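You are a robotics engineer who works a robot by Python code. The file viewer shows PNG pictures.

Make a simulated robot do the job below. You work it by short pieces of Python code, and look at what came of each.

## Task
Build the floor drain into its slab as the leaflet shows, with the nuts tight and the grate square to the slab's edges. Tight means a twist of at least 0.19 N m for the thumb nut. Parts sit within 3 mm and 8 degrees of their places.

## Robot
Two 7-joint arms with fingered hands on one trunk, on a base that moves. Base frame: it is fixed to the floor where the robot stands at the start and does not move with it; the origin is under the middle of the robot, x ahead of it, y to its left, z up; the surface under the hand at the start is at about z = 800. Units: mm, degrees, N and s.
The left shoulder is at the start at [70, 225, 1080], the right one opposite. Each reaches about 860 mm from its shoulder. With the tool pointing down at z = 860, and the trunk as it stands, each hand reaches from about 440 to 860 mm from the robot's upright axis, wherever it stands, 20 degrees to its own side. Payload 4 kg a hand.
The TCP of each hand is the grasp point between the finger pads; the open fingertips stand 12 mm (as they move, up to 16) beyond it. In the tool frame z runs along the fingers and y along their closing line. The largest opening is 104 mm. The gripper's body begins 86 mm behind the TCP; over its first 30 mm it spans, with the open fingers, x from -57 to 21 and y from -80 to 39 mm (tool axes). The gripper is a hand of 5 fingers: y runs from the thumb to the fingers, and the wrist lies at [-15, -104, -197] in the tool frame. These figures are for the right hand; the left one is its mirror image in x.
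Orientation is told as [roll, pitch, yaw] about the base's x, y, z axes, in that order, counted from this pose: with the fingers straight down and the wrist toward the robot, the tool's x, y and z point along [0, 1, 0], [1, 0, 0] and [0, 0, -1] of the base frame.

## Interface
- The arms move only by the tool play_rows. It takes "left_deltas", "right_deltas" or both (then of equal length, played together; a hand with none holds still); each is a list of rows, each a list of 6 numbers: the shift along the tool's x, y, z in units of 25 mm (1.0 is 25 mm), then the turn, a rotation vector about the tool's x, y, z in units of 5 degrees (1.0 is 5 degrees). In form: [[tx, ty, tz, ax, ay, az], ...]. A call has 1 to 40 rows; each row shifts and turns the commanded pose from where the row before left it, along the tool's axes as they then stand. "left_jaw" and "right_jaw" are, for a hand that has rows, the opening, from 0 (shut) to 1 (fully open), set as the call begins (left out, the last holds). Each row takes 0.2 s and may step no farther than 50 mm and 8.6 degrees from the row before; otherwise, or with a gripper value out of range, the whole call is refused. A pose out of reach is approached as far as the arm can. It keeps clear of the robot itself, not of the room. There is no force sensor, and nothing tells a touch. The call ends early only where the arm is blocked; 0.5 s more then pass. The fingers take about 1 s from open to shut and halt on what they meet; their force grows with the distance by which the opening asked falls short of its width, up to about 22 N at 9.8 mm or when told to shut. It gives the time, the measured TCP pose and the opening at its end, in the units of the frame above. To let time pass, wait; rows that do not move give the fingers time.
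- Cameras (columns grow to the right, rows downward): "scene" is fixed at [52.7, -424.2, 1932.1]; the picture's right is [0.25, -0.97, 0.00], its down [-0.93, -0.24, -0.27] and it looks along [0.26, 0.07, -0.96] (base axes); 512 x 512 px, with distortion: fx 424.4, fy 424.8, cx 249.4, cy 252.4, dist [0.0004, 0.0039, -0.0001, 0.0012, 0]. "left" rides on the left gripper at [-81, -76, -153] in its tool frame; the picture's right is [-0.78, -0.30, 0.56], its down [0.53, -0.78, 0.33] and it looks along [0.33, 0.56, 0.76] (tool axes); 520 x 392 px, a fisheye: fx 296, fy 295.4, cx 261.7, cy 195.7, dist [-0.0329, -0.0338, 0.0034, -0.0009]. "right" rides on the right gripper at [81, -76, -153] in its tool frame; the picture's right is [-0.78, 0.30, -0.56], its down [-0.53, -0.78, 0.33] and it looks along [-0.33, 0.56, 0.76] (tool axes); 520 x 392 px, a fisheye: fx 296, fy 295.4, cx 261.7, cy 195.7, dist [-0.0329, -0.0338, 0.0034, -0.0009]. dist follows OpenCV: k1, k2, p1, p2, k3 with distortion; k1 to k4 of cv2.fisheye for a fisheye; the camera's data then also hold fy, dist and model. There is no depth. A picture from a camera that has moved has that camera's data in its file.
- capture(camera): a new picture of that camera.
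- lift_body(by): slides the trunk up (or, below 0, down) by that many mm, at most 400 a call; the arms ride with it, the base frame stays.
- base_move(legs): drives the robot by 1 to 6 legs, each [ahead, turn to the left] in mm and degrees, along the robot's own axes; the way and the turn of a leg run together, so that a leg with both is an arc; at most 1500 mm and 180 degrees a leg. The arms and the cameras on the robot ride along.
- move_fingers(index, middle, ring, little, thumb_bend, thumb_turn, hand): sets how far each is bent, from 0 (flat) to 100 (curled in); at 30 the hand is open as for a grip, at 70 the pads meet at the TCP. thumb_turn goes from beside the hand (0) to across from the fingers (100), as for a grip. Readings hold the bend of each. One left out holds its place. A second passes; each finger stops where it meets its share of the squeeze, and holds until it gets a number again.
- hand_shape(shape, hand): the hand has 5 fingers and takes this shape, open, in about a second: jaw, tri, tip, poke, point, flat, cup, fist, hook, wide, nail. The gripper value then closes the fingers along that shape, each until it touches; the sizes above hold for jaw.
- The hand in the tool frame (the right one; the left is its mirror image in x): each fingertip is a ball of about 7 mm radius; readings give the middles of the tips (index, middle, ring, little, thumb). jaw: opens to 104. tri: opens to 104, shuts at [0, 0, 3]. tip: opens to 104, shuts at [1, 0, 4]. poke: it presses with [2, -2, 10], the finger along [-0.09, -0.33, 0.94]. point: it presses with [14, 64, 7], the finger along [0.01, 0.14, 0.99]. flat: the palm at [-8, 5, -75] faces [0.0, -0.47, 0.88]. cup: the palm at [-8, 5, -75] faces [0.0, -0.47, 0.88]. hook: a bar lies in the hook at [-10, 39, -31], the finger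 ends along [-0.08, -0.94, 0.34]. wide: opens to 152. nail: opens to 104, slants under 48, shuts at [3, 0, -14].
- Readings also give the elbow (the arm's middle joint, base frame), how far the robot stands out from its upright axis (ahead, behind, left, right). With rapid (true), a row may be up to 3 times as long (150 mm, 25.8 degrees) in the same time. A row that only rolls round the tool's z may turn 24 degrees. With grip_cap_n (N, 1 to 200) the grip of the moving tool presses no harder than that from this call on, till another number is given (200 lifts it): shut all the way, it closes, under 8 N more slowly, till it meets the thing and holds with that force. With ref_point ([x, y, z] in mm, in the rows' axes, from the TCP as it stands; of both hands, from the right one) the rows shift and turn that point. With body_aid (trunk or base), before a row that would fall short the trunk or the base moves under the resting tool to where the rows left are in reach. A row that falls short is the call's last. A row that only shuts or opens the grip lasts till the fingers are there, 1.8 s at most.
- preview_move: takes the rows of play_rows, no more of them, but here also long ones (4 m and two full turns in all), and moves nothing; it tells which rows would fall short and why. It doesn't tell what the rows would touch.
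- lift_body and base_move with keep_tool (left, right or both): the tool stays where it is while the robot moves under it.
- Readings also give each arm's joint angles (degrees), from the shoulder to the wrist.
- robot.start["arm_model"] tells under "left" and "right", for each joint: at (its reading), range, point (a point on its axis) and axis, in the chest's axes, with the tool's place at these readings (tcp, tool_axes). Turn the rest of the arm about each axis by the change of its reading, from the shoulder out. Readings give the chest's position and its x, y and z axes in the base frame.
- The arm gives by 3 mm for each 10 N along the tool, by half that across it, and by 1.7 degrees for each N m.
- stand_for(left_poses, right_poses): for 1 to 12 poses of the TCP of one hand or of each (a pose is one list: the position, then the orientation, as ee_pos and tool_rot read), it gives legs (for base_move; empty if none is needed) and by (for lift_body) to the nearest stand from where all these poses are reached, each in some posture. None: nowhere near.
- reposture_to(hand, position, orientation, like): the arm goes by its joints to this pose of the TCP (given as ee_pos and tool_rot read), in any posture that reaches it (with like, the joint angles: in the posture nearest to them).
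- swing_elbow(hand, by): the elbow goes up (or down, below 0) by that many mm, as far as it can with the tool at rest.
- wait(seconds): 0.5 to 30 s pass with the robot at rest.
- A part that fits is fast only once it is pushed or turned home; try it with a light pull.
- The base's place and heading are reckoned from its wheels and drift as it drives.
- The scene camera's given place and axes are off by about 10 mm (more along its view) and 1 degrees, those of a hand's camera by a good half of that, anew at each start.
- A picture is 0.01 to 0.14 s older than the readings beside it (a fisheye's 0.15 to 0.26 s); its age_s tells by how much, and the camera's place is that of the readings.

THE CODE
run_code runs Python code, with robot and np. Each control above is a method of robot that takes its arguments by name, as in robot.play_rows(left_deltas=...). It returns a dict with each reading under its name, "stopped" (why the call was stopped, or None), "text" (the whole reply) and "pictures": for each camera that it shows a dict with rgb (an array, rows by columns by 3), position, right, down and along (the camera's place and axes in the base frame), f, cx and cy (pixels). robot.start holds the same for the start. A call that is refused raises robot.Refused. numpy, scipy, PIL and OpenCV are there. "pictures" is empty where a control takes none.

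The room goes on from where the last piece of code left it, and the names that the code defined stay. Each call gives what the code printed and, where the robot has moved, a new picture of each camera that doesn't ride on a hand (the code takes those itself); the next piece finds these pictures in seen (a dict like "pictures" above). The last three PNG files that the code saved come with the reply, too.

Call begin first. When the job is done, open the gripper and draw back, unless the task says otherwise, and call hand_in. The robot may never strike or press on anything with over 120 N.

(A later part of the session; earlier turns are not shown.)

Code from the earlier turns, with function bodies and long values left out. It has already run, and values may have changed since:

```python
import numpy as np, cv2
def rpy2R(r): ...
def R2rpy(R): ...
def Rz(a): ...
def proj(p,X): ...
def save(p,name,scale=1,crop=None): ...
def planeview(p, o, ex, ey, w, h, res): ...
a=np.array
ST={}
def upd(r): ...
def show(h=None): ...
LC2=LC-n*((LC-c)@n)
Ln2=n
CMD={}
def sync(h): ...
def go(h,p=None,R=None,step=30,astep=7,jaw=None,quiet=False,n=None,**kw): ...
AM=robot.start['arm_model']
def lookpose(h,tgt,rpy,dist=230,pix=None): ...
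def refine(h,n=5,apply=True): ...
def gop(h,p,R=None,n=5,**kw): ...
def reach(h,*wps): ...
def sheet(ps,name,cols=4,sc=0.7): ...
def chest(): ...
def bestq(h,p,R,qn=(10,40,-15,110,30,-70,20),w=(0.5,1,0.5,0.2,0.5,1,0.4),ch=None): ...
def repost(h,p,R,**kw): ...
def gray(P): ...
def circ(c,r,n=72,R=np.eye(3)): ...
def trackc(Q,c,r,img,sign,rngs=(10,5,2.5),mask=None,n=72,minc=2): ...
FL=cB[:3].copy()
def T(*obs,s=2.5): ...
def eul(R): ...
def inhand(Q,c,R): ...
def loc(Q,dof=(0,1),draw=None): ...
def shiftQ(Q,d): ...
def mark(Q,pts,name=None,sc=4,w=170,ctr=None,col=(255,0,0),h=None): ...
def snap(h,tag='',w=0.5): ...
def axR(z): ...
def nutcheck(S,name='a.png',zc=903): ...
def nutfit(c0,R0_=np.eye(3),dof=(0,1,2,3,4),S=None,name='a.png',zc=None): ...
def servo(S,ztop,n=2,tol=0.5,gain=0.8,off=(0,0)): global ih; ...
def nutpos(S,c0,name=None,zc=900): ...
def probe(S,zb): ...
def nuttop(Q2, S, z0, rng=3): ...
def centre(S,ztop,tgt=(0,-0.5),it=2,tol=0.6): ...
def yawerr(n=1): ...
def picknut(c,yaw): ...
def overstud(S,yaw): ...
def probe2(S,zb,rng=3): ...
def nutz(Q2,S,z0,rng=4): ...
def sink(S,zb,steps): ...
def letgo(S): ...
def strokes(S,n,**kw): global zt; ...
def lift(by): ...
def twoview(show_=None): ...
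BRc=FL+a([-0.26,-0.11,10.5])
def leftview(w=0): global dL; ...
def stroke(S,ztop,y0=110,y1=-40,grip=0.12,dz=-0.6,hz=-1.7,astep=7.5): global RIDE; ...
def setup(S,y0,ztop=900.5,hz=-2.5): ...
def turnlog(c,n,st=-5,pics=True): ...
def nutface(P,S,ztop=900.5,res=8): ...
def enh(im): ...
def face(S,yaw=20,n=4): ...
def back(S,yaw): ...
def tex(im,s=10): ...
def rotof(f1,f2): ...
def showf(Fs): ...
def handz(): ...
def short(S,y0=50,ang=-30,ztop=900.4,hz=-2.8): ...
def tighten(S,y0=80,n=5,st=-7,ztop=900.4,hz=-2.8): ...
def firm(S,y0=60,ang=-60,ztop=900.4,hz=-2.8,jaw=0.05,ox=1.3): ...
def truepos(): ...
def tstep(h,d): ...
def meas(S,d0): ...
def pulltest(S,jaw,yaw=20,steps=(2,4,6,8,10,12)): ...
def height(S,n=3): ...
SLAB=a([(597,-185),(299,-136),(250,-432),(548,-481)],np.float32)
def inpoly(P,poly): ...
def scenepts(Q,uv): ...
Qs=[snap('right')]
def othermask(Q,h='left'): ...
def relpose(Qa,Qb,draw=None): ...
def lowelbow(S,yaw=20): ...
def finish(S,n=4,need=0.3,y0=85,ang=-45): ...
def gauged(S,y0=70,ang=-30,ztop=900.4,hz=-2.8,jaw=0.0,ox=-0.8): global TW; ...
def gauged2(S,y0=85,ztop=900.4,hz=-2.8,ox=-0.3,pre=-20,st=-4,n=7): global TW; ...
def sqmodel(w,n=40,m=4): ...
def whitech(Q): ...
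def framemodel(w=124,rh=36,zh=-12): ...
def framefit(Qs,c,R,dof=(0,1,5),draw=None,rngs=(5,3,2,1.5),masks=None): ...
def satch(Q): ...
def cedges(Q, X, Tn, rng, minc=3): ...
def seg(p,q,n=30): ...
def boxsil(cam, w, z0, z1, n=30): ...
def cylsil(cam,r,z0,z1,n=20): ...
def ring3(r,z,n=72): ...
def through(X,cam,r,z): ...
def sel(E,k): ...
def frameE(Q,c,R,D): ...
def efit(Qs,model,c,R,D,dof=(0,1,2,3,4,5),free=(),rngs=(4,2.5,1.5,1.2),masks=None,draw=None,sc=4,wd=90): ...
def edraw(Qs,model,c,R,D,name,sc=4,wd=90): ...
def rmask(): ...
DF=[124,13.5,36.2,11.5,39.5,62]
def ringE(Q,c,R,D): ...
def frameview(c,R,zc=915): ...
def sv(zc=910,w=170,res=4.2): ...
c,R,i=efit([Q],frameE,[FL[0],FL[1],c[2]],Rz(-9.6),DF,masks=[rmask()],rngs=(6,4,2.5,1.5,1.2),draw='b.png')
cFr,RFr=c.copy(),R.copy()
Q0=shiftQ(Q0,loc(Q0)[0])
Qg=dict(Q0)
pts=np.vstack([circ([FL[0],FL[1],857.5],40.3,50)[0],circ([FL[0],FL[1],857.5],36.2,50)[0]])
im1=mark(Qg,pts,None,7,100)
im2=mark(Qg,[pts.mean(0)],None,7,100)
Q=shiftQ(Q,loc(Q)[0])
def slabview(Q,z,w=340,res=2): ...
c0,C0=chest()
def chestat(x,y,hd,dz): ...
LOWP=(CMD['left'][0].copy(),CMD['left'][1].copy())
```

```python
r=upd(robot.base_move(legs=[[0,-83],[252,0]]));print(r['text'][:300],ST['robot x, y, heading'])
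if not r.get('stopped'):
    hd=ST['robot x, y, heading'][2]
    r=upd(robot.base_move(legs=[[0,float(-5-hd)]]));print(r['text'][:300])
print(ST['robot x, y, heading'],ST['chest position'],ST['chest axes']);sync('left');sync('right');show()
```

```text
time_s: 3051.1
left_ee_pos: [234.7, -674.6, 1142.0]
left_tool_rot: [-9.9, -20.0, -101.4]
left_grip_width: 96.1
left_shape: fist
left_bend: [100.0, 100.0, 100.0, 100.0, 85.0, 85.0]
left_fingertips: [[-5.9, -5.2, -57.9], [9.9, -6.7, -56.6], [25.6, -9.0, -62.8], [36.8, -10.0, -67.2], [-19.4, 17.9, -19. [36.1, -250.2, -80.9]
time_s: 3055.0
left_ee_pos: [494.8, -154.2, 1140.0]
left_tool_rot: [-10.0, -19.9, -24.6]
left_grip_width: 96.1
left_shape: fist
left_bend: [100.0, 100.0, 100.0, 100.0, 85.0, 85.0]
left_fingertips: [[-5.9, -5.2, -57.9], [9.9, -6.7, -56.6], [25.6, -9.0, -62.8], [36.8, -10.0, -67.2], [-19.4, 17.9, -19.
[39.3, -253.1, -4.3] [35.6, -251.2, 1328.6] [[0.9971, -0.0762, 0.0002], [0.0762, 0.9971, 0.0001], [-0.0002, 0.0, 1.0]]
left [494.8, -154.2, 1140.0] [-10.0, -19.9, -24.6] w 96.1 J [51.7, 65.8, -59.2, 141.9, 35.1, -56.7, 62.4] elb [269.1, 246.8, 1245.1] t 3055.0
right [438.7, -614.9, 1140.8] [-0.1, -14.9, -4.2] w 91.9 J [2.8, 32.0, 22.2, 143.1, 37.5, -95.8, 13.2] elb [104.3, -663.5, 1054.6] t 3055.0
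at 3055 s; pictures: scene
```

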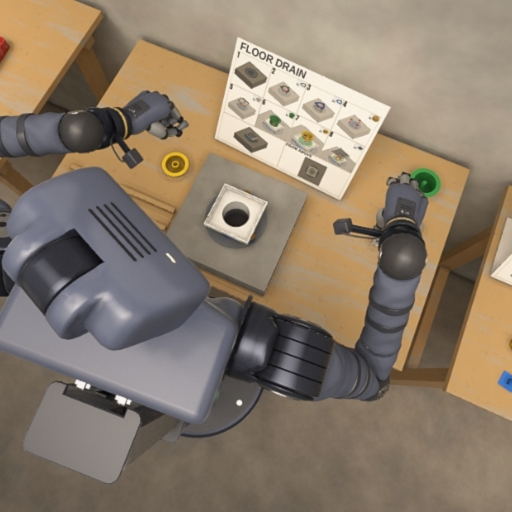

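```python
go('left',[520,-10,1100],quiet=True)
upd(robot.hand_shape(shape='jaw',hand='right'))
go('right',[430,-480,1060],[0,0,10],quiet=True)
q,e=repost('right',[430,-400,1030],[0,0,20],qn=(10,30,-30,125,20,-90,30));print(q,e)
go('right',[415,-320,1000],[0,0,20],quiet=True);refine('right',5);Q=snap('right');show()
edraw([Q],frameE,cFr,RFr,DF,'a.png');save(Q,'b.png',2)
```

```text
[ 15.39  30.6  -30.93 137.43  24.93 -93.83  25.76] 0.000648334142711041
left [518.2, -11.8, 1101.1] [-9.9, -19.9, -24.7] w 96.1 J [42.8, 91.2, -61.2, 129.5, 52.2, -20.0, 41.8] elb [161.9, 294.6, 1327.3] t 3065.6
right [414.8, -320.4, 1000.1] [0.1, -0.2, 20.1] w 100.4 J [15.1, 20.0, -45.2, 133.6, 9.1, -95.0, 30.2] elb [176.8, -589.7, 1028.3] t 3065.6
at 3066 s; pictures: scene, a.png, b.png
```

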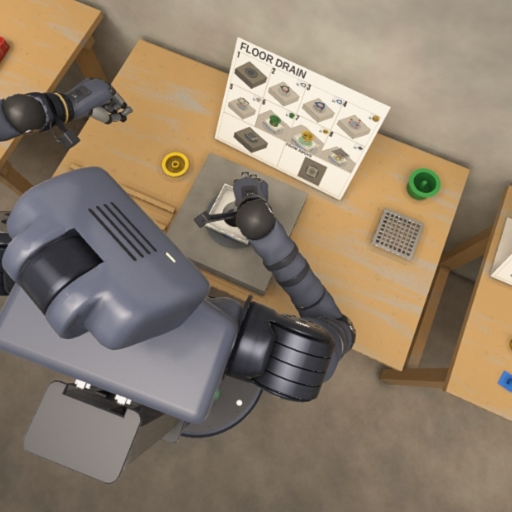

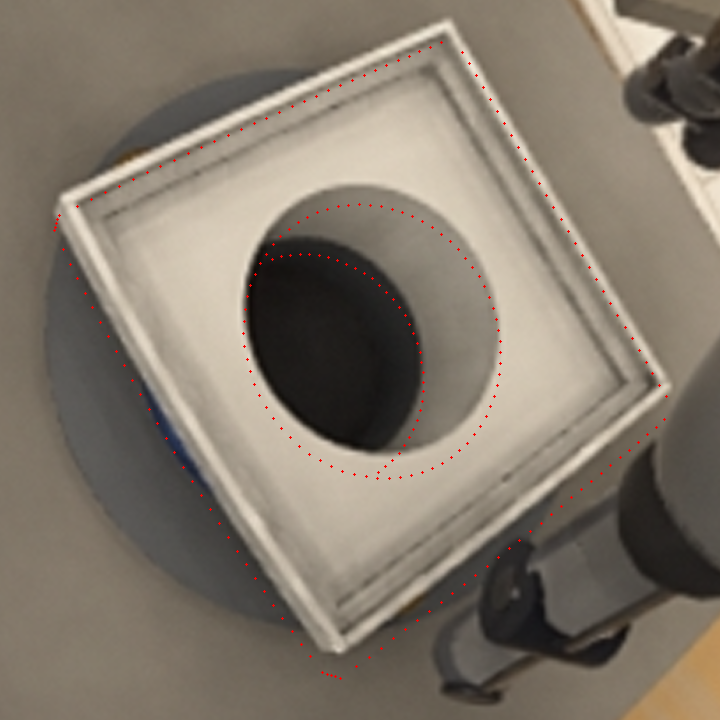

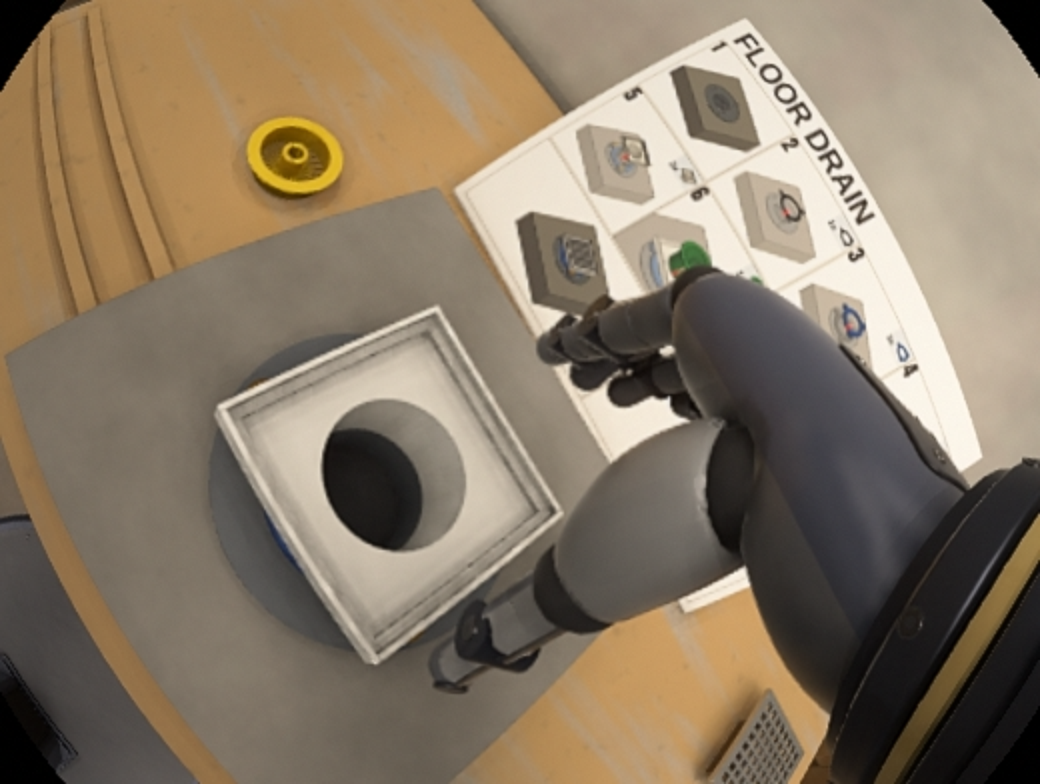

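```python
c,R,i=efit([Q],frameE,cFr+[3.5,5.5,0],RFr,DF,dof=(0,1,5),rngs=(5,3,2,1.5));print(c,eul(R),i)
c,R,i=efit([Q],frameE,c,R,DF,rngs=(2,1.5,1.2),draw='a.png');print(c,eul(R),i)
c,R,i=efit([Q],frameE,[c[0],c[1],919.3],Rz(eul(R)[2]),DF,dof=(0,1,5),rngs=(2,1.5,1.2));print(c,eul(R),i)
dyaw=eul(R)[2]-eul(RFr)[2];cOld=cFr.copy();cNew=c.copy()
def o2n(p):
    p=a(p,float);r=(p-cOld)@Rz(dyaw).T+cNew;r[...,2]=p[...,2];return r
FL0=FL.copy();FL=o2n(FL);BRc=o2n(BRc);LC2=o2n(LC2);Ln2=Rz(dyaw)@Ln2
SLAB=o2n(np.c_[SLAB,np.zeros(4)])[:,:2].astype(np.float32);SY=-9.6+dyaw
cFr,RFr=c.copy(),R.copy();print('dyaw',dyaw,FL,loc(Q))
CUP=o2n([694,-795,832]);print(CUP)
go('right',[450,-500,1060],[0,0,0],quiet=True)
lift(-100)
print(reach('right',([560,-720,1000],[0,0,-20]),([660,-780,950],[0,0,-20]),([690,-790,850],[0,0,-20])))
show()
```

```text
[ 428.51 -298.44  919.04] [ 0.31  0.29 -9.73] {'D': array([124. ,  13.5,  36.2,  11.5,  39.5,  62. ]), 'n': [236], 'inl': 231, 'mad': 0.16}
[ 428.82 -298.44  918.19] [ 0.21  0.06 -9.76] {'D': array([124. ,  13.5,  36.2,  11.5,  39.5,  62. ]), 'n': [236], 'inl': 234, 'mad': 0.1}
[ 428.27 -298.15  919.3 ] [ 0.    0.   -9.87] {'D': array([124. ,  13.5,  36.2,  11.5,  39.5,  62. ]), 'n': [232], 'inl': 205, 'mad': 0.22}
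dyaw 0.5250014151689832 [ 427.79 -297.57  875.72] (array([ 0.49, -0.06,  0.  ]), {'n': 15, 'inl': 13, 'mad': 0.27})
[ 702.   -787.77  832.  ]
[35.5, -250.7, 1228.9] [-1.9 -1.8  1.8] [-1.8  1.8  2.7]
True
left [518.1, -11.8, 1001.8] [-9.9, -19.9, -24.7] w 96.1 J [47.1, 91.1, -65.6, 129.4, 52.2, -19.9, 41.5] elb [161.4, 294.9, 1227.5] t 3069.2
right [448.2, -498.2, 962.7] [-0.1, 0.1, -0.2] w 100.4 J [14.1, 35.4, -15.6, 137.8, 26.9, -100.6, 33.2] elb [161.1, -674.1, 969.3] t 3069.2
at 3069 s; pictures: scene, a.png
```

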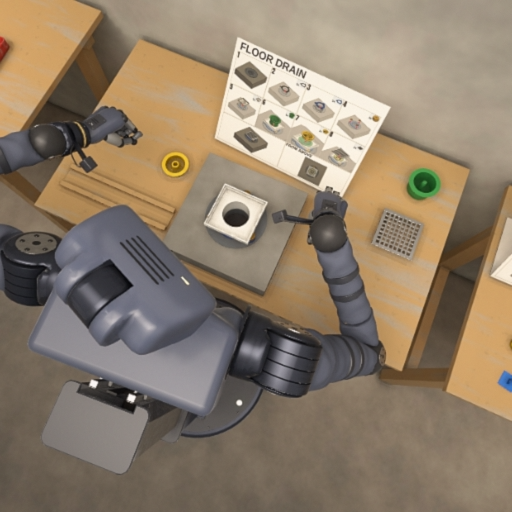

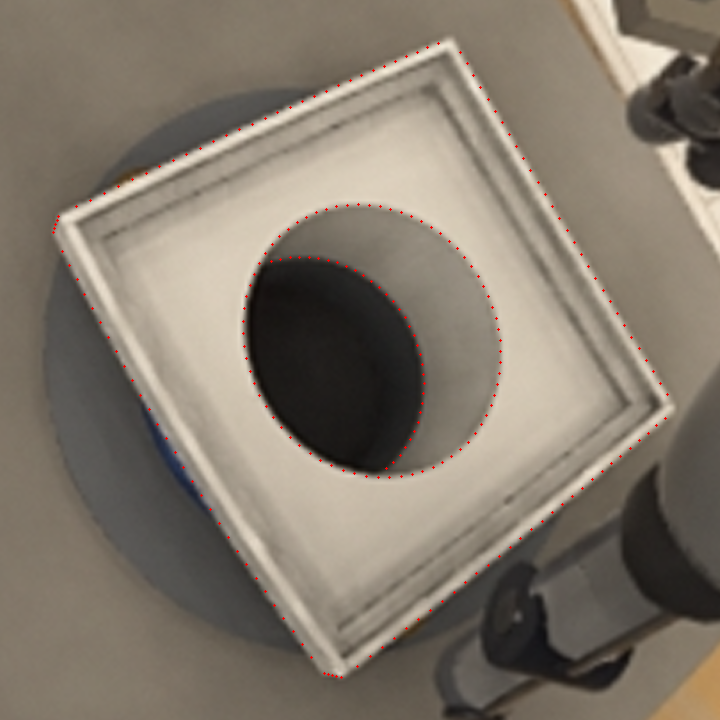

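```python
CP=[]
go('right',[500,-680,960],[0,0,-20],quiet=True)
for p,rp in (([590,-770,900],[0,0,-30]),([690,-790,910],[0,0,-15]),([690,-790,910],[0,0,-85])):
    print(reach('right',(p,rp)));go('right',p,rp,quiet=True);refine('right',4);CP.append(snap('right'));show('right')
sheet([mark(Q,[CUP],None,5,140) for Q in CP],'a.png',3,0.71);save(CP[0],'b.png',2)
```

```text
True
right [588.2, -770.2, 901.7] [-0.2, 0.1, -30.2] w 100.4 J [24.7, 39.8, -3.7, 87.3, 24.0, -77.1, 25.9] elb [195.2, -699.8, 1005.6] t 3076.1
True
right [689.6, -789.8, 908.1] [0.1, 0.3, -14.7] w 100.4 J [48.9, 34.1, -11.9, 52.4, 32.9, -64.4, -1.9] elb [293.3, -680.3, 1061.5] t 3081.1
True
right [688.6, -790.2, 911.3] [0.2, -0.2, -85.1] w 100.4 J [62.0, 20.2, -15.3, 33.7, -12.3, -83.0, 72.9] elb [362.9, -610.4, 1102.2] t 3087.1
at 3087 s; pictures: scene, a.png, b.png
```

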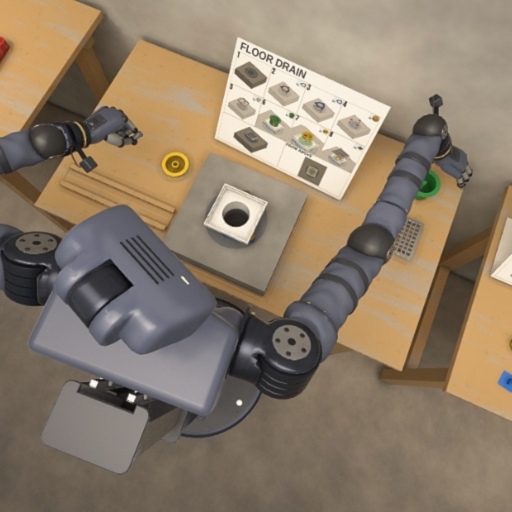

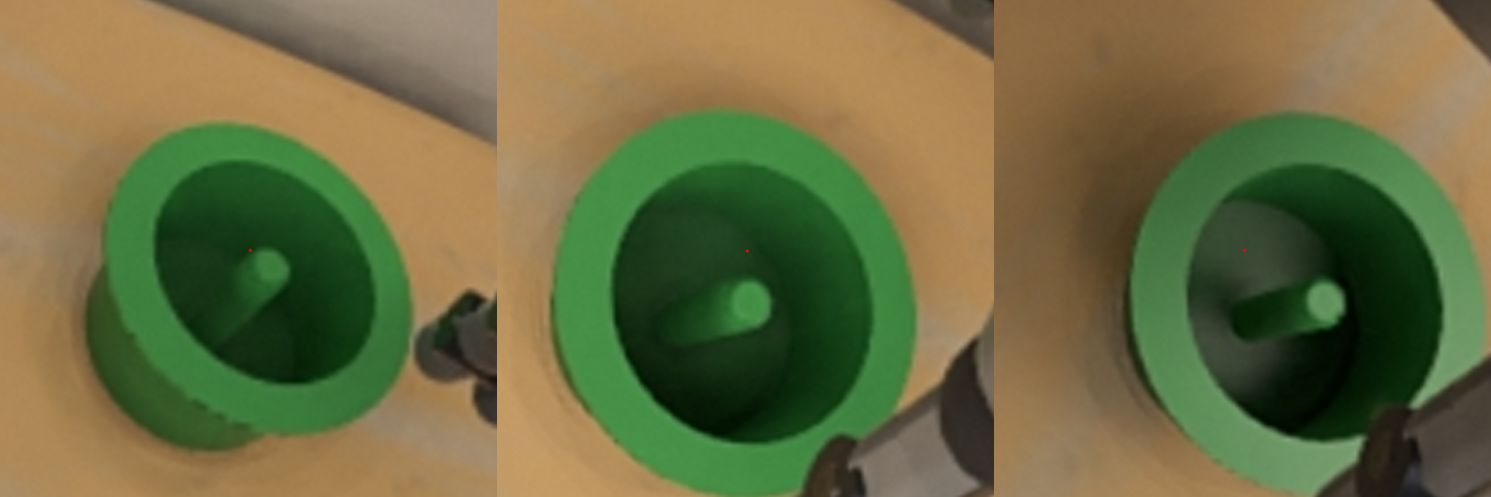

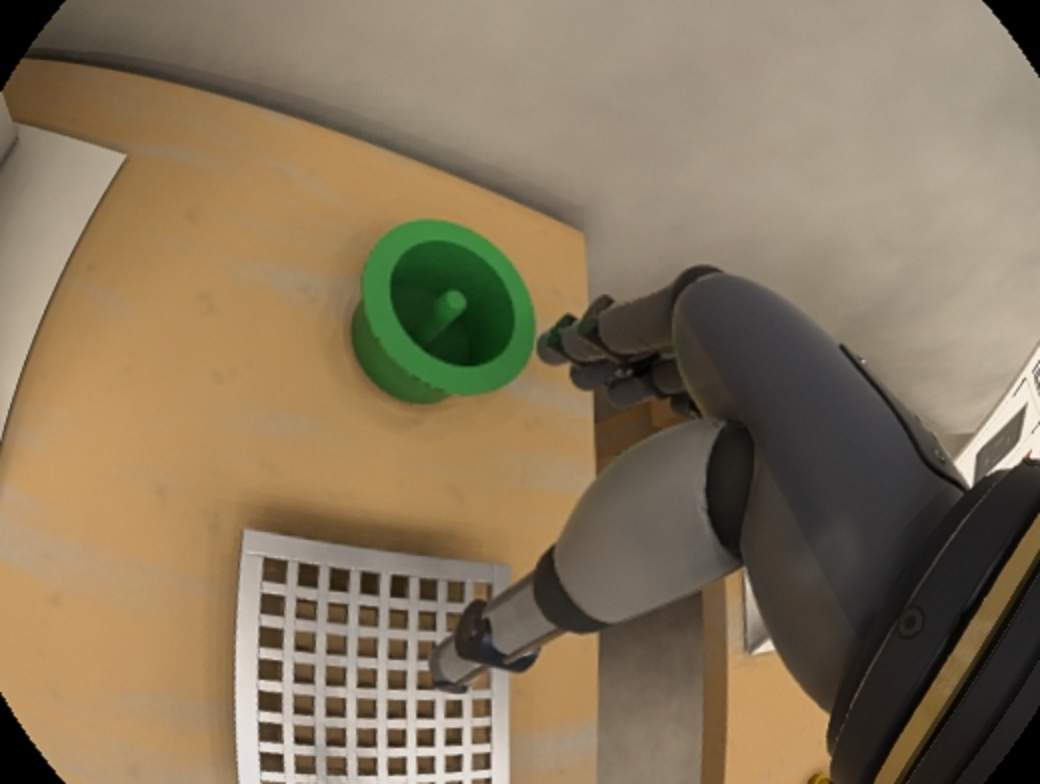

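```python
ptip=T((CP[0],(450*1.25,301*1.25)),(CP[1],(proj(CP[1],CUP)+a([2,52])/3.55+.3)*2.5),(CP[2],(proj(CP[2],CUP)+a([81,52])/3.55+.3)*2.5));print(ptip)
def cupE(Q,c,R,D):
    ro,ri,rb,H,t,zp,rp=D;cam=R.T@(Q['position']-c);E=[]
    X,N=circ([0,0,0],ro,90);near=((cam-X)*N).sum(1)>0
    E.append((X-np.outer(near*t,[0,0,1]),np.cross([0,0,1],N)));E.append(ring3(ri,0))
    e=ring3(rb,-H,90);k=(((cam-e[0])*(e[0]*[1,1,0])).sum(1)>0)&~through(e[0],cam,ro+1.5,-t);E.append(sel(e,k))
    for e in cylsil(cam,rb,-t,-H): E.append(sel(e,~through(e[0],cam,ro+1.5,-t)))
    e=ring3(rp,-zp,16);k=through(e[0],cam,ri-1,0)&(((cam-e[0])*(e[0]*[1,1,0])).sum(1)<0);E.append(sel(e,k))
    return np.vstack([e[0] for e in E]),np.vstack([e[1] for e in E])
def grch(Q):
    r=Q['rgb'].astype(float);return r[...,0]-r[...,1]
for z in (838,842,846):
    print(z,[np.r_[t_[0][:2],t_[1]].round(1) for t_ in [trackc(Q,[ptip[0][0],ptip[0][1],z],41,grch(Q),1,rngs=(10,5,2.5)) for Q in CP]],[np.r_[t_[0][:2],t_[1]].round(1) for t_ in [trackc(Q,[ptip[0][0],ptip[0][1],z],30,gray(Q),1,rngs=(8,5,2.5)) for Q in CP]])
```

```text
(array([ 684.8, -781.1,  851.6]), 1.6)
838 [array([ 683.7, -780. ,   44.3]), array([ 688.1, -787.4,   47. ]), array([ 680.9, -785.8,   47.3])] [array([ 693.8, -790. ,   34.1]), array([ 688.2, -787.7,   33.8]), array([ 680.8, -786. ,   33.9])]
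842 [array([ 691.1, -787.4,   46.6]), array([ 687.1, -785.8,   46.2]), array([ 682.2, -784.3,   46.5])] [array([ 691.4, -787.6,   33.5]), array([ 687.2, -786. ,   33.2]), array([ 682.2, -784.5,   33.3])]
846 [array([ 688.7, -785. ,   45.7]), array([ 686.2, -784.1,   45.3]), array([ 683.6, -782.9,   45.6])] [array([ 688.9, -785.3,   32.9]), array([ 686.2, -784.3,   32.6]), array([ 683.6, -783.1,   32.7])]
at 3087 s; pictures: none, as the robot has not moved
```

```python
DC=[44.3,31.8,34.5,51.5,2.5,0,4.5]
c,R,i=efit(CP,cupE,[685.0,-782,851.5],np.eye(3),DC,dof=(0,1,2),free=(0,1,2,4,5,6),rngs=(4,3,2,1.5,1.2));print(c,i)
DC=i['D'];cC=c.copy();edraw(CP[:2],cupE,c,R,DC,'a.png')
# leaflet panels 6-8 from a good picture
Ql=snap('right',w=0)
```

```text
[ 685.16 -781.73  851.88] {'D': array([44.1 , 31.82, 31.31, 51.5 ,  3.34,  0.2 ,  5.51]), 'n': [183, 148, 121], 'inl': 387, 'mad': 0.26}
at 3087 s; pictures: a.png
```

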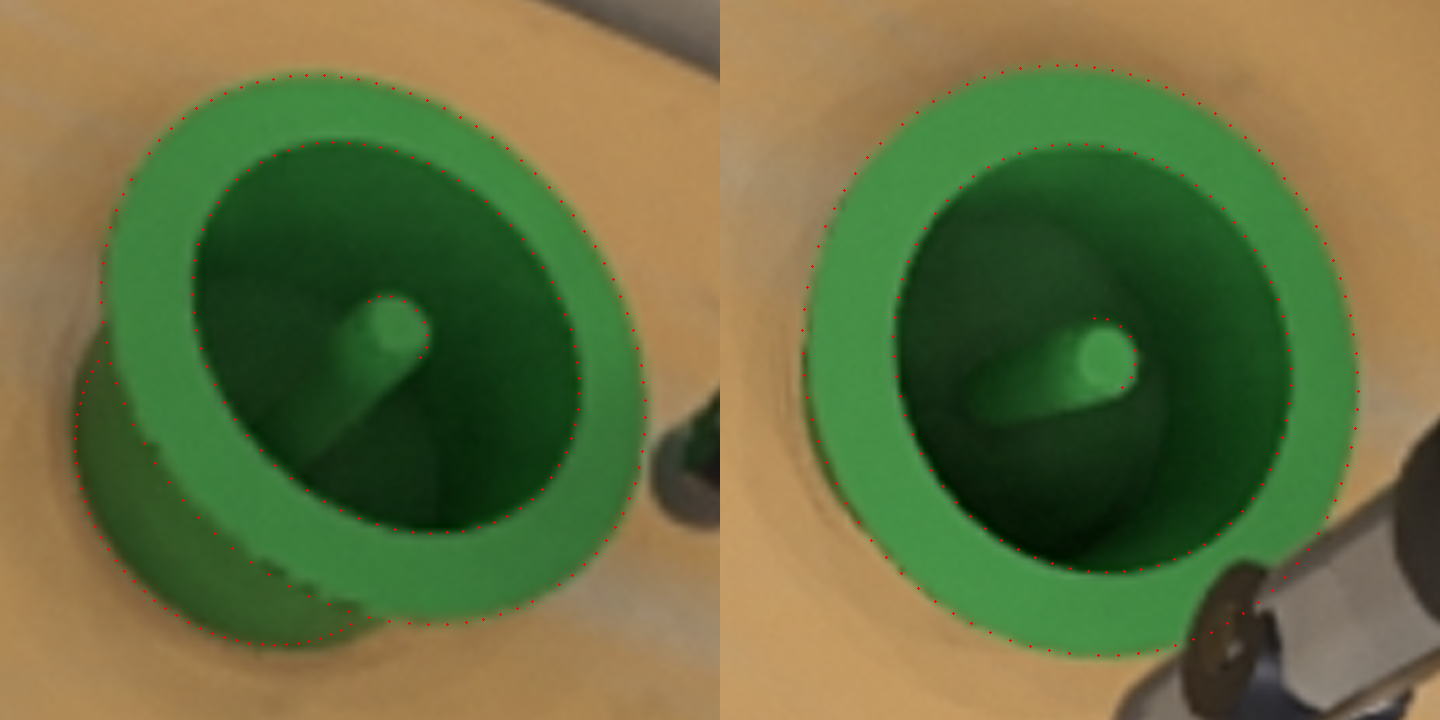

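```python
go('right',[680,-785,910],[0,0,-25],quiet=True)
upd(robot.hand_shape(shape='tri',hand='right'))
for j in (1.0,0.92,0.85,0.78,0.72,0.65):
    go('right',jaw=j,n=3,quiet=True);print(j,ST['right_grip_width'],ST['right_fingertips'])
go('right',jaw=1.0,n=3,quiet=True)
gop('right',[cC[0],cC[1],880],[0,0,-25]);Q=snap('right');show('right')
c,R,i=efit([Q],cupE,cC,np.eye(3),DC,dof=(0,1),rngs=(5,3,2,1.5),draw='a.png');print(c,i,inhand(Q,c,R)[0])
c2,R2,i=efit([Q],cupE,c,np.eye(3),DC,rngs=(2,1.5));print(c2,eul(R2),i)
```

```text
1.0 96.6 [[8.2, 58.1, 3.4], [-8.2, 58.8, 4.4], [-25.3, -6.7, -54.9], [-35.6, -7.6, -60.5], [0.0, -60.9, 0.5]]
0.92 94.6 [[8.6, 54.7, 3.9], [-8.9, 54.8, 4.7], [-25.3, -6.7, -54.9], [-35.6, -7.6, -60.5], [-0.5, -55.7, 3.8]]
0.85 87.6 [[9.0, 51.6, 4.3], [-9.5, 51.8, 4.6], [-25.3, -6.7, -54.9], [-36.5, -7.7, -62.0], [0.2, -51.7, 3.1]]
0.78 83.0 [[9.0, 46.4, 3.8], [-9.0, 48.1, 5.1], [-25.3, -6.7, -54.9], [-36.5, -7.7, -62.0], [0.0, -47.5, 2.6]]
0.72 75.0 [[9.2, 45.3, 4.2], [-8.7, 43.8, 3.8], [-25.3, -6.7, -54.9], [-37.5, -8.7, -62.2], [0.3, -44.8, 3.4]]
0.65 67.4 [[9.4, 40.9, 3.8], [-9.1, 40.6, 4.7], [-25.3, -6.7, -54.9], [-36.1, -8.6, -61.9], [-0.9, -41.6, 3.5]]
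right [684.7, -782.7, 880.9] [0.0, -0.1, -25.0] w 103.8 J [44.7, 32.5, -12.3, 55.9, 24.0, -63.2, 13.0] elb [284.9, -668.8, 1044.3] t 3103.9
[ 684.51 -779.97  851.88] {'D': array([44.1 , 31.82, 31.31, 51.5 ,  3.34,  0.2 ,  5.51]), 'n': [154], 'inl': 127, 'mad': 0.3} [ 1.33 -1.34 28.12]
[ 682.55 -775.49  859.49] [ -0.33  -0.96 -19.71] {'D': array([44.1 , 31.82, 31.31, 51.5 ,  3.34,  0.2 ,  5.51]), 'n': [14], 'inl': 14, 'mad': 0.16}
at 3104 s; pictures: scene, a.png
```

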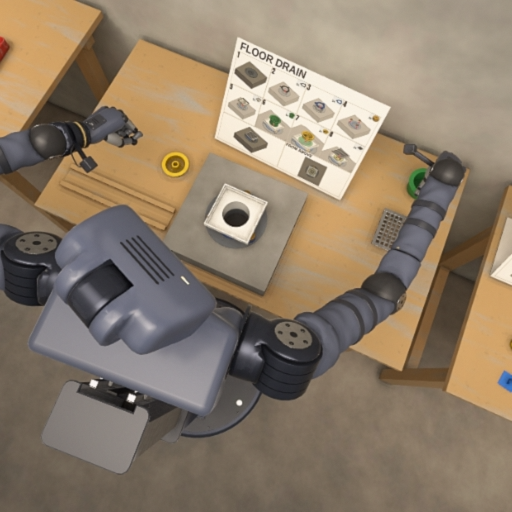

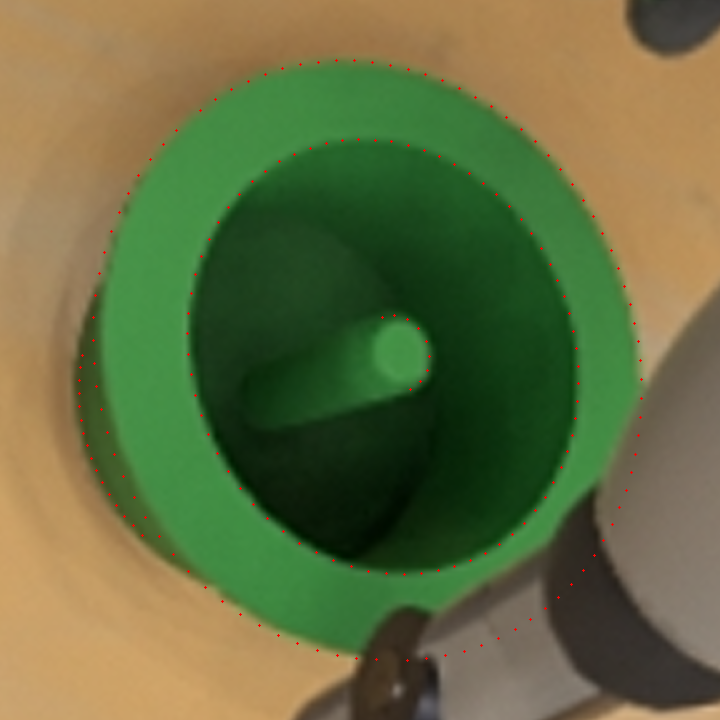

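```python
cC=c.copy();Rt=CMD['right'][1]
ihC=a([0,0.3,0.3])
go('right',cC-Rt@ihC+[0,0,8],step=6,quiet=True);refine('right',4);go('right',cC-Rt@ihC,step=3,quiet=True)
def cmask():
    m=np.zeros((392,520),np.uint8)
    cv2.fillPoly(m,[a([(330,130),(360,130),(520,200),(520,392),(400,392),(335,310),(280,330),(265,345),(210,345),(210,305),(250,285),(275,250),(305,222),(335,208)])],1);return m
Q=snap('right');c,R,i=efit([Q],cupE,cC,np.eye(3),DC,dof=(0,1,2),rngs=(5,3,2,1.5),masks=[cmask()]);print(c,i['inl'],inhand(Q,c,R)[0])
e=inhand(Q,c,R)[0]-ihC;e[2]=np.clip(e[2]*0.5,-1,1)
go('right',CMD['right'][0]+Rt@e,quiet=True)
go('right',jaw=0.72,n=8,quiet=True,grip_cap_n=10);upd(robot.wait(seconds=1));print(ST['right_grip_width'],ST['right_fingertips'])
Q=snap('right');c,R,i=efit([Q],cupE,c,np.eye(3),DC,dof=(0,1,2,3,4),rngs=(5,3,2,1.5),masks=[cmask()]);print(c,eul(R),i['inl'],inhand(Q,c,R)[0])
go('right',CMD['right'][0]+[0,0,10],step=3,quiet=True)
Q=snap('right');c,R,i=efit([Q],cupE,c+[0,0,10],R,DC,dof=(0,1,2,3,4),rngs=(5,3,2,1.5),masks=[cmask()],draw='a.png');print(c,eul(R),i['inl'],inhand(Q,c,R)[0]);save(Q,'b.png',2.5)
```

```text
[ 683.13 -781.56  852.52] 94 [-2.03 -0.28 -0.34]
81.7 [[9.1, 48.3, 4.6], [-8.5, 47.9, 4.1], [-25.6, -5.8, -65.5], [-36.6, -4.5, -70.7], [-0.1, -49.5, 3.0]]
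[ 680.15 -782.59  853.6 ] [ 0.32  0.38 -0.  ] 96 [-2.19 -1.96 -1.1 ]
[ 680.94 -779.81  866.42] [0.87 6.04 0.  ] 25 [ 0.65 -2.42 -3.93]
at 3116 s; pictures: scene, a.png, b.png
```

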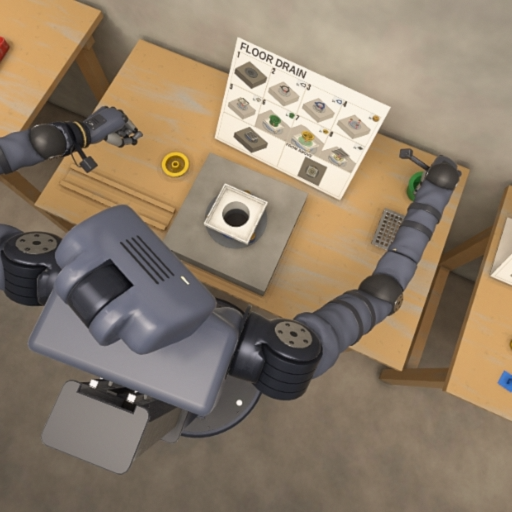

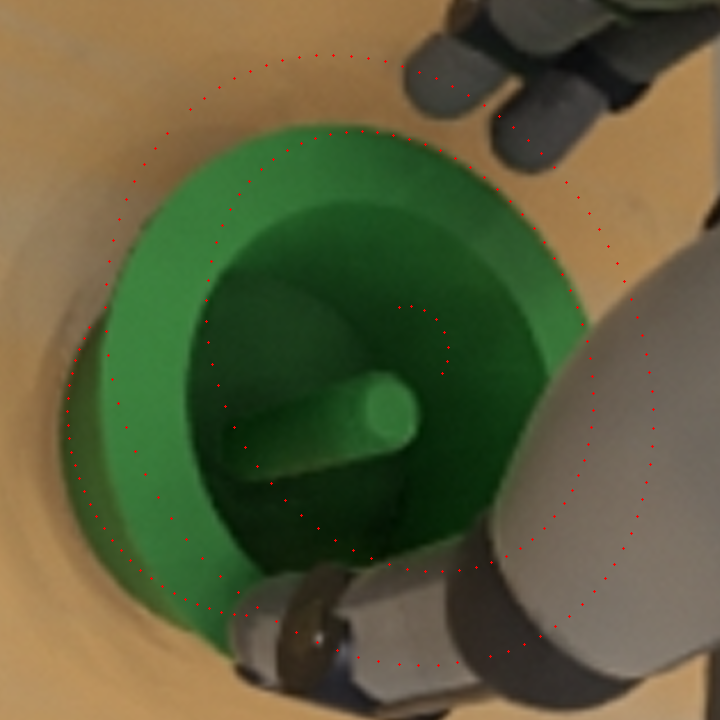

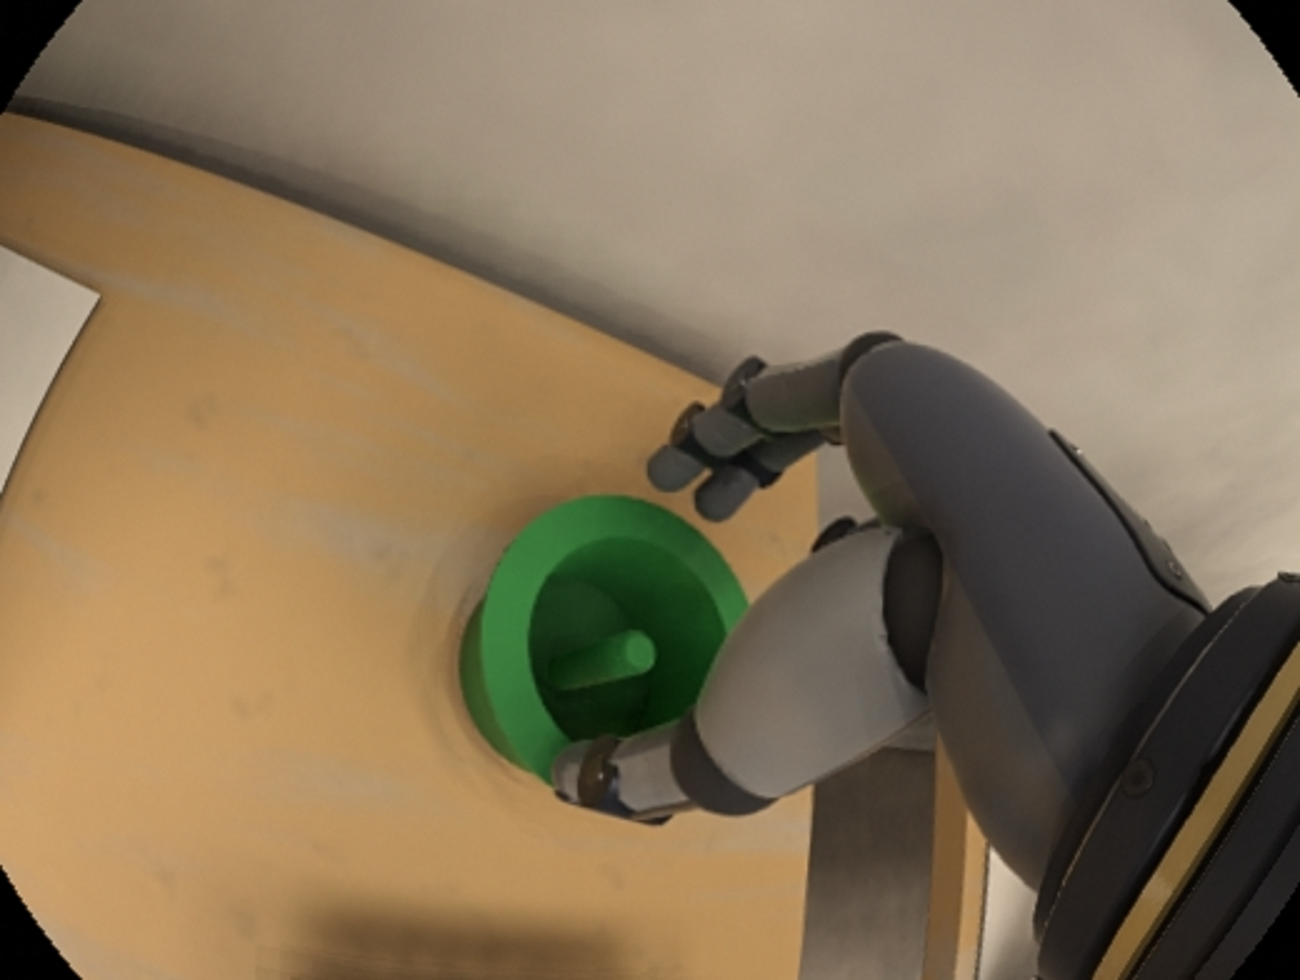

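```python
print(ST['right_grip_width'],ST['right_fingertips']);show('right');print(CMD['right'][0])
Qf=Q
c,R,i=efit([Q],cupE,[679,-784,852],np.eye(3),DC,dof=(0,1),rngs=(6,4,2,1.5),masks=[cmask()]);print(c,i['inl'],inhand(Q,c,R)[0])
c,R,i=efit([Q],cupE,c,np.eye(3),DC,dof=(0,1,2),rngs=(3,2,1.5),masks=[cmask()],draw='a.png');print(c,i['inl'],inhand(Q,c,R)[0])
go('right',CMD['right'][0]+[0,0,15],step=5,quiet=True);go('right',jaw=1.0,n=3,quiet=True)
# low oblique look at the cup's profile
p,Rl=lookpose('right',[c[0],c[1],830],[0,-50,-35],dist=300)[:2];print(p,R2rpy(Rl))
```

```text
77.9 [[7.5, 44.8, 3.3], [-9.2, 44.3, 3.7], [-24.8, -7.3, -56.1], [-36.4, -8.1, -62.1], [-0.1, -44.9, 4.0]]
right [681.3, -780.2, 862.2] [-0.1, -0.1, -25.1] w 77.9 J [43.3, 31.8, -12.3, 54.8, 23.6, -60.9, 13.2] elb [283.1, -665.0, 1036.3] t 3115.9
[ 682.85 -781.43  862.5 ]
[ 673.96 -783.66  852.  ] 80 [-5.76 -7.12 10.5 ]
[ 673.18 -782.6   853.74] 84 [-5.14 -8.28  8.76]
[ 527.65 -769.06  853.57] [  0. -50. -35.]
at 3123 s; pictures: scene, a.png
```

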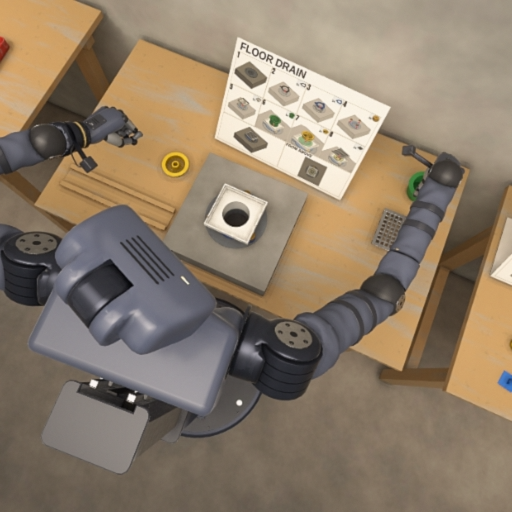

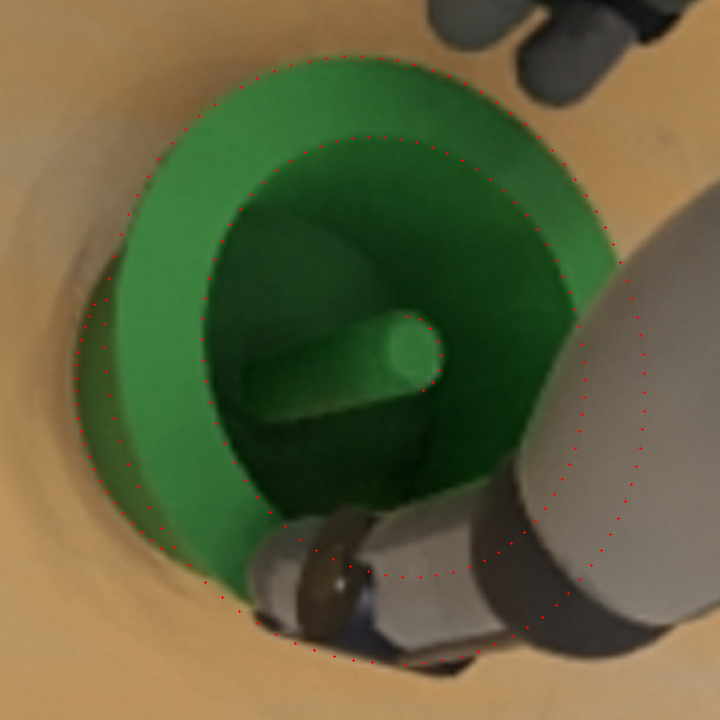

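```python
cC=a([673.5,-783,852.3])
go('right',[640,-770,950],quiet=True);go('right',[470,-620,980],[0,0,-10],quiet=True)
lift(80)
LP=o2n(LOWP[0])+[0,10,10];LR=Rz(dyaw)@LOWP[1]
print(reach('left',(LP+[0,40,60],LR),(LP,LR)))
go('left',LP+[0,40,60],LR,quiet=True);gop('left',LP,LR)
go('right',[430,-400,1000],[0,0,8],quiet=True);go('right',[430,-300,975],[0,0,8],quiet=True);refine('right',3)
show()
def handside(w=150,res=4.8):
    QL=snap('left');p,R=CMD['right'];im=planeview(QL,p+[0,0,40],-R[:,1],[0,0,-1],w,w*0.8,res).copy();im=np.clip(255*(im/255.)**0.7,0,255).astype(np.uint8)
    H,W=im.shape[:2]
    for y in (-44,-32,-5,5,32,44): im[::4,int(W/2+y*res)]=(0,255,0)
    for z in (0,10): im[int(H/2+(40+z)*res),::4]=(255,0,0)
    return im
ims=[]
for sh,j in (('tri',0.85),('tri',0.1),('tip',0.1),('nail',0.1)):
    upd(robot.hand_shape(shape=sh,hand='right'));go('right',jaw=j,n=4,quiet=True,grip_cap_n=200);print(sh,ST['right_grip_width'],ST['right_fingertips'],ST['right_bend']);ims.append(handside())
sheet(ims,'a.png',2,1)
```

```text
[36.3, -250.1, 1309.9] [-0.8 -1.6 -0.6] [-1.3 -0.4 -0.2]
True
left [486.4, -83.1, 925.2] [-40.1, -45.0, -39.2] w 96.1 J [3.9, 50.0, -30.9, 82.9, -22.9, 54.9, 87.4] elb [172.2, 212.3, 1088.2] t 3151.6
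right [426.3, -301.1, 976.4] [0.3, 0.1, 8.0] w 97.2 J [15.8, 12.7, -48.7, 129.1, -2.3, -100.4, 38.9] elb [186.5, -544.8, 998.6] t 3151.6
tri 90.8 [[8.3, 51.1, 3.9], [-8.3, 52.4, 4.2], [-24.8, -7.3, -56.1], [-36.4, -8.1, -62.1], [0.5, -52.8, 3.0]] [36.0, 36.0, 95.0, 96.0, 35.0, 98.0]
tri 9.2 [[9.2, 12.6, 4.4], [-9.3, 11.8, 3.5], [-24.8, -7.3, -56.1], [-36.4, -8.1, -62.1], [-0.4, -12.5, 3.1]] [66.0, 66.0, 95.0, 96.0, 67.0, 100.0]
tip 9.1 [[1.2, 12.5, 4.5], [-9.0, -4.0, -47.5], [-24.8, -7.3, -56.1], [-36.4, -8.1, -62.1], [0.1, -12.6, 3.3]] [66.0, 93.0, 95.0, 96.0, 67.0, 100.0]
nail 9.3 [[2.9, 13.1, -12.2], [-9.0, -4.0, -47.5], [-24.8, -7.3, -56.1], [-36.4, -8.1, -62.1], [3.0, -13.5, -14.7]] [74.0, 93.0, 95.0, 96.0, 50.0, 100.0]
at 3168 s; pictures: scene, a.png
```

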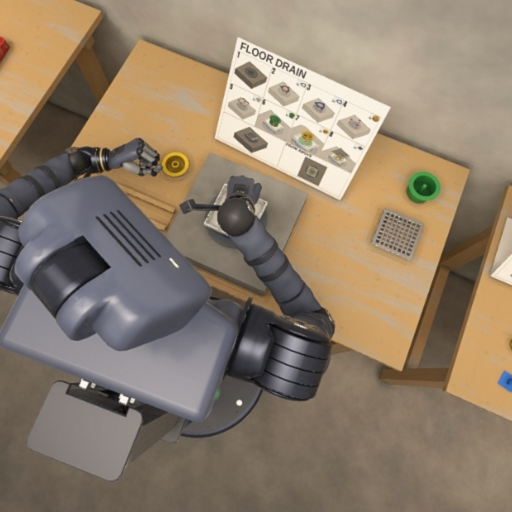

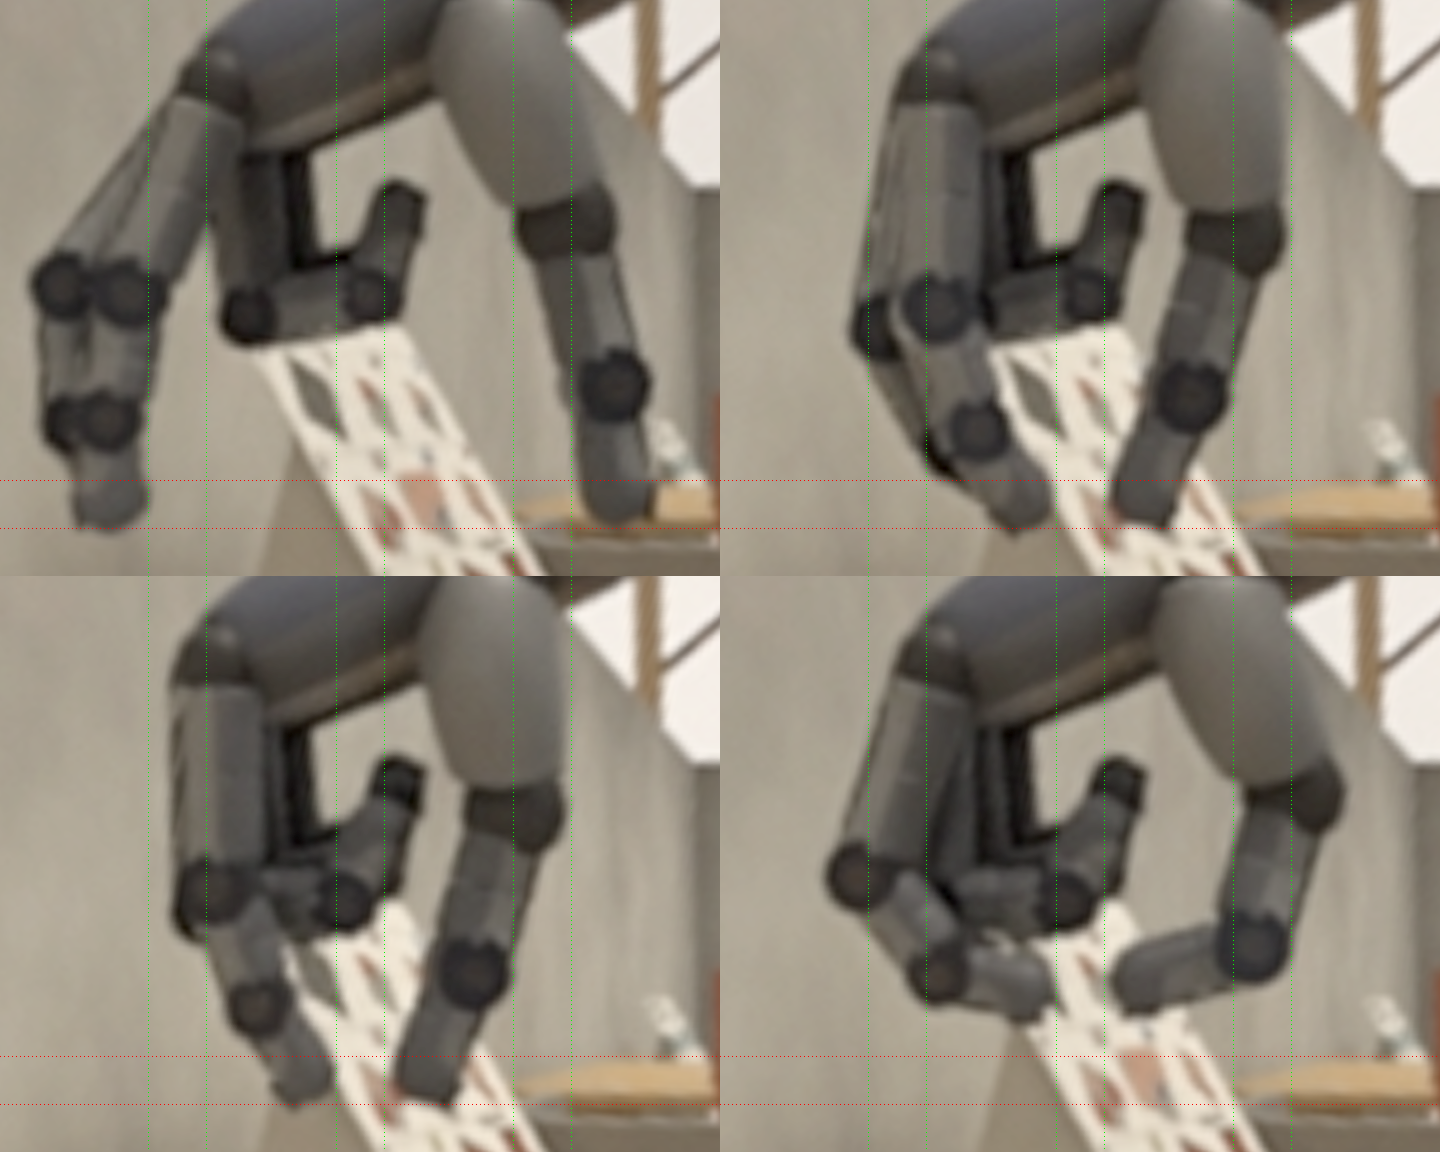

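```python
upd(robot.hand_shape(shape='tip',hand='right'))
go('right',[450,-520,990],[0,0,-10],jaw=0.19,quiet=True);go('right',[560,-720,960],[0,0,-25],quiet=True)
print(reach('right',([cC[0],cC[1],890],[0,0,-25]),([cC[0],cC[1],845],[0,0,-25])))
q,e=bestq('right',[cC[0],cC[1],845],rpy2R([0,0,-25]));print(q,e)
if q[3]<45:
    go('left',CMD['left'][0]+[0,0,60],quiet=True);lift(-60)
gop('right',[cC[0],cC[1],885],[0,0,-25]);Q=snap('right');show();print(ST['right_fingertips'])
save(Q,'b.png',2.5)
c,R,i=efit([Q],cupE,cC,np.eye(3),DC,dof=(0,1),rngs=(6,3,2,1.5),draw='a.png');print(c,i,inhand(Q,c,R)[0])
```

```text
True
[ 42.89  30.87 -22.15  39.7   29.53 -43.83  13.76] 0.005382351723385305
[35.3, -250.8, 1250.7] [-0.12 -0.23  1.07] [4.2 1.7 2.3]
left [485.8, -83.8, 926.2] [-40.1, -45.0, -39.4] w 96.1 J [2.1, 56.8, -28.1, 94.0, -20.5, 49.1, 92.3] elb [165.6, 237.1, 1061.1] t 3182.0
right [673.6, -782.5, 885.5] [0.0, -0.1, -24.8] w 18.9 J [41.4, 33.9, -13.2, 58.0, 25.6, -61.6, 14.2] elb [270.6, -676.3, 1057.1] t 3182.0
[[0.0, 16.6, 3.6], [-8.1, -4.4, -47.0], [-24.8, -7.3, -56.1], [-36.4, -8.1, -62.1], [-0.1, -16.8, 2.7]]
[ 674.14 -782.72  852.3 ] {'D': array([44.1 , 31.82, 31.31, 51.5 ,  3.34,  0.2 ,  5.51]), 'n': [147], 'inl': 128, 'mad': 0.15} [ 0.53  0.46 32.7 ]
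at 3182 s; pictures: scene, b.png, a.png
```

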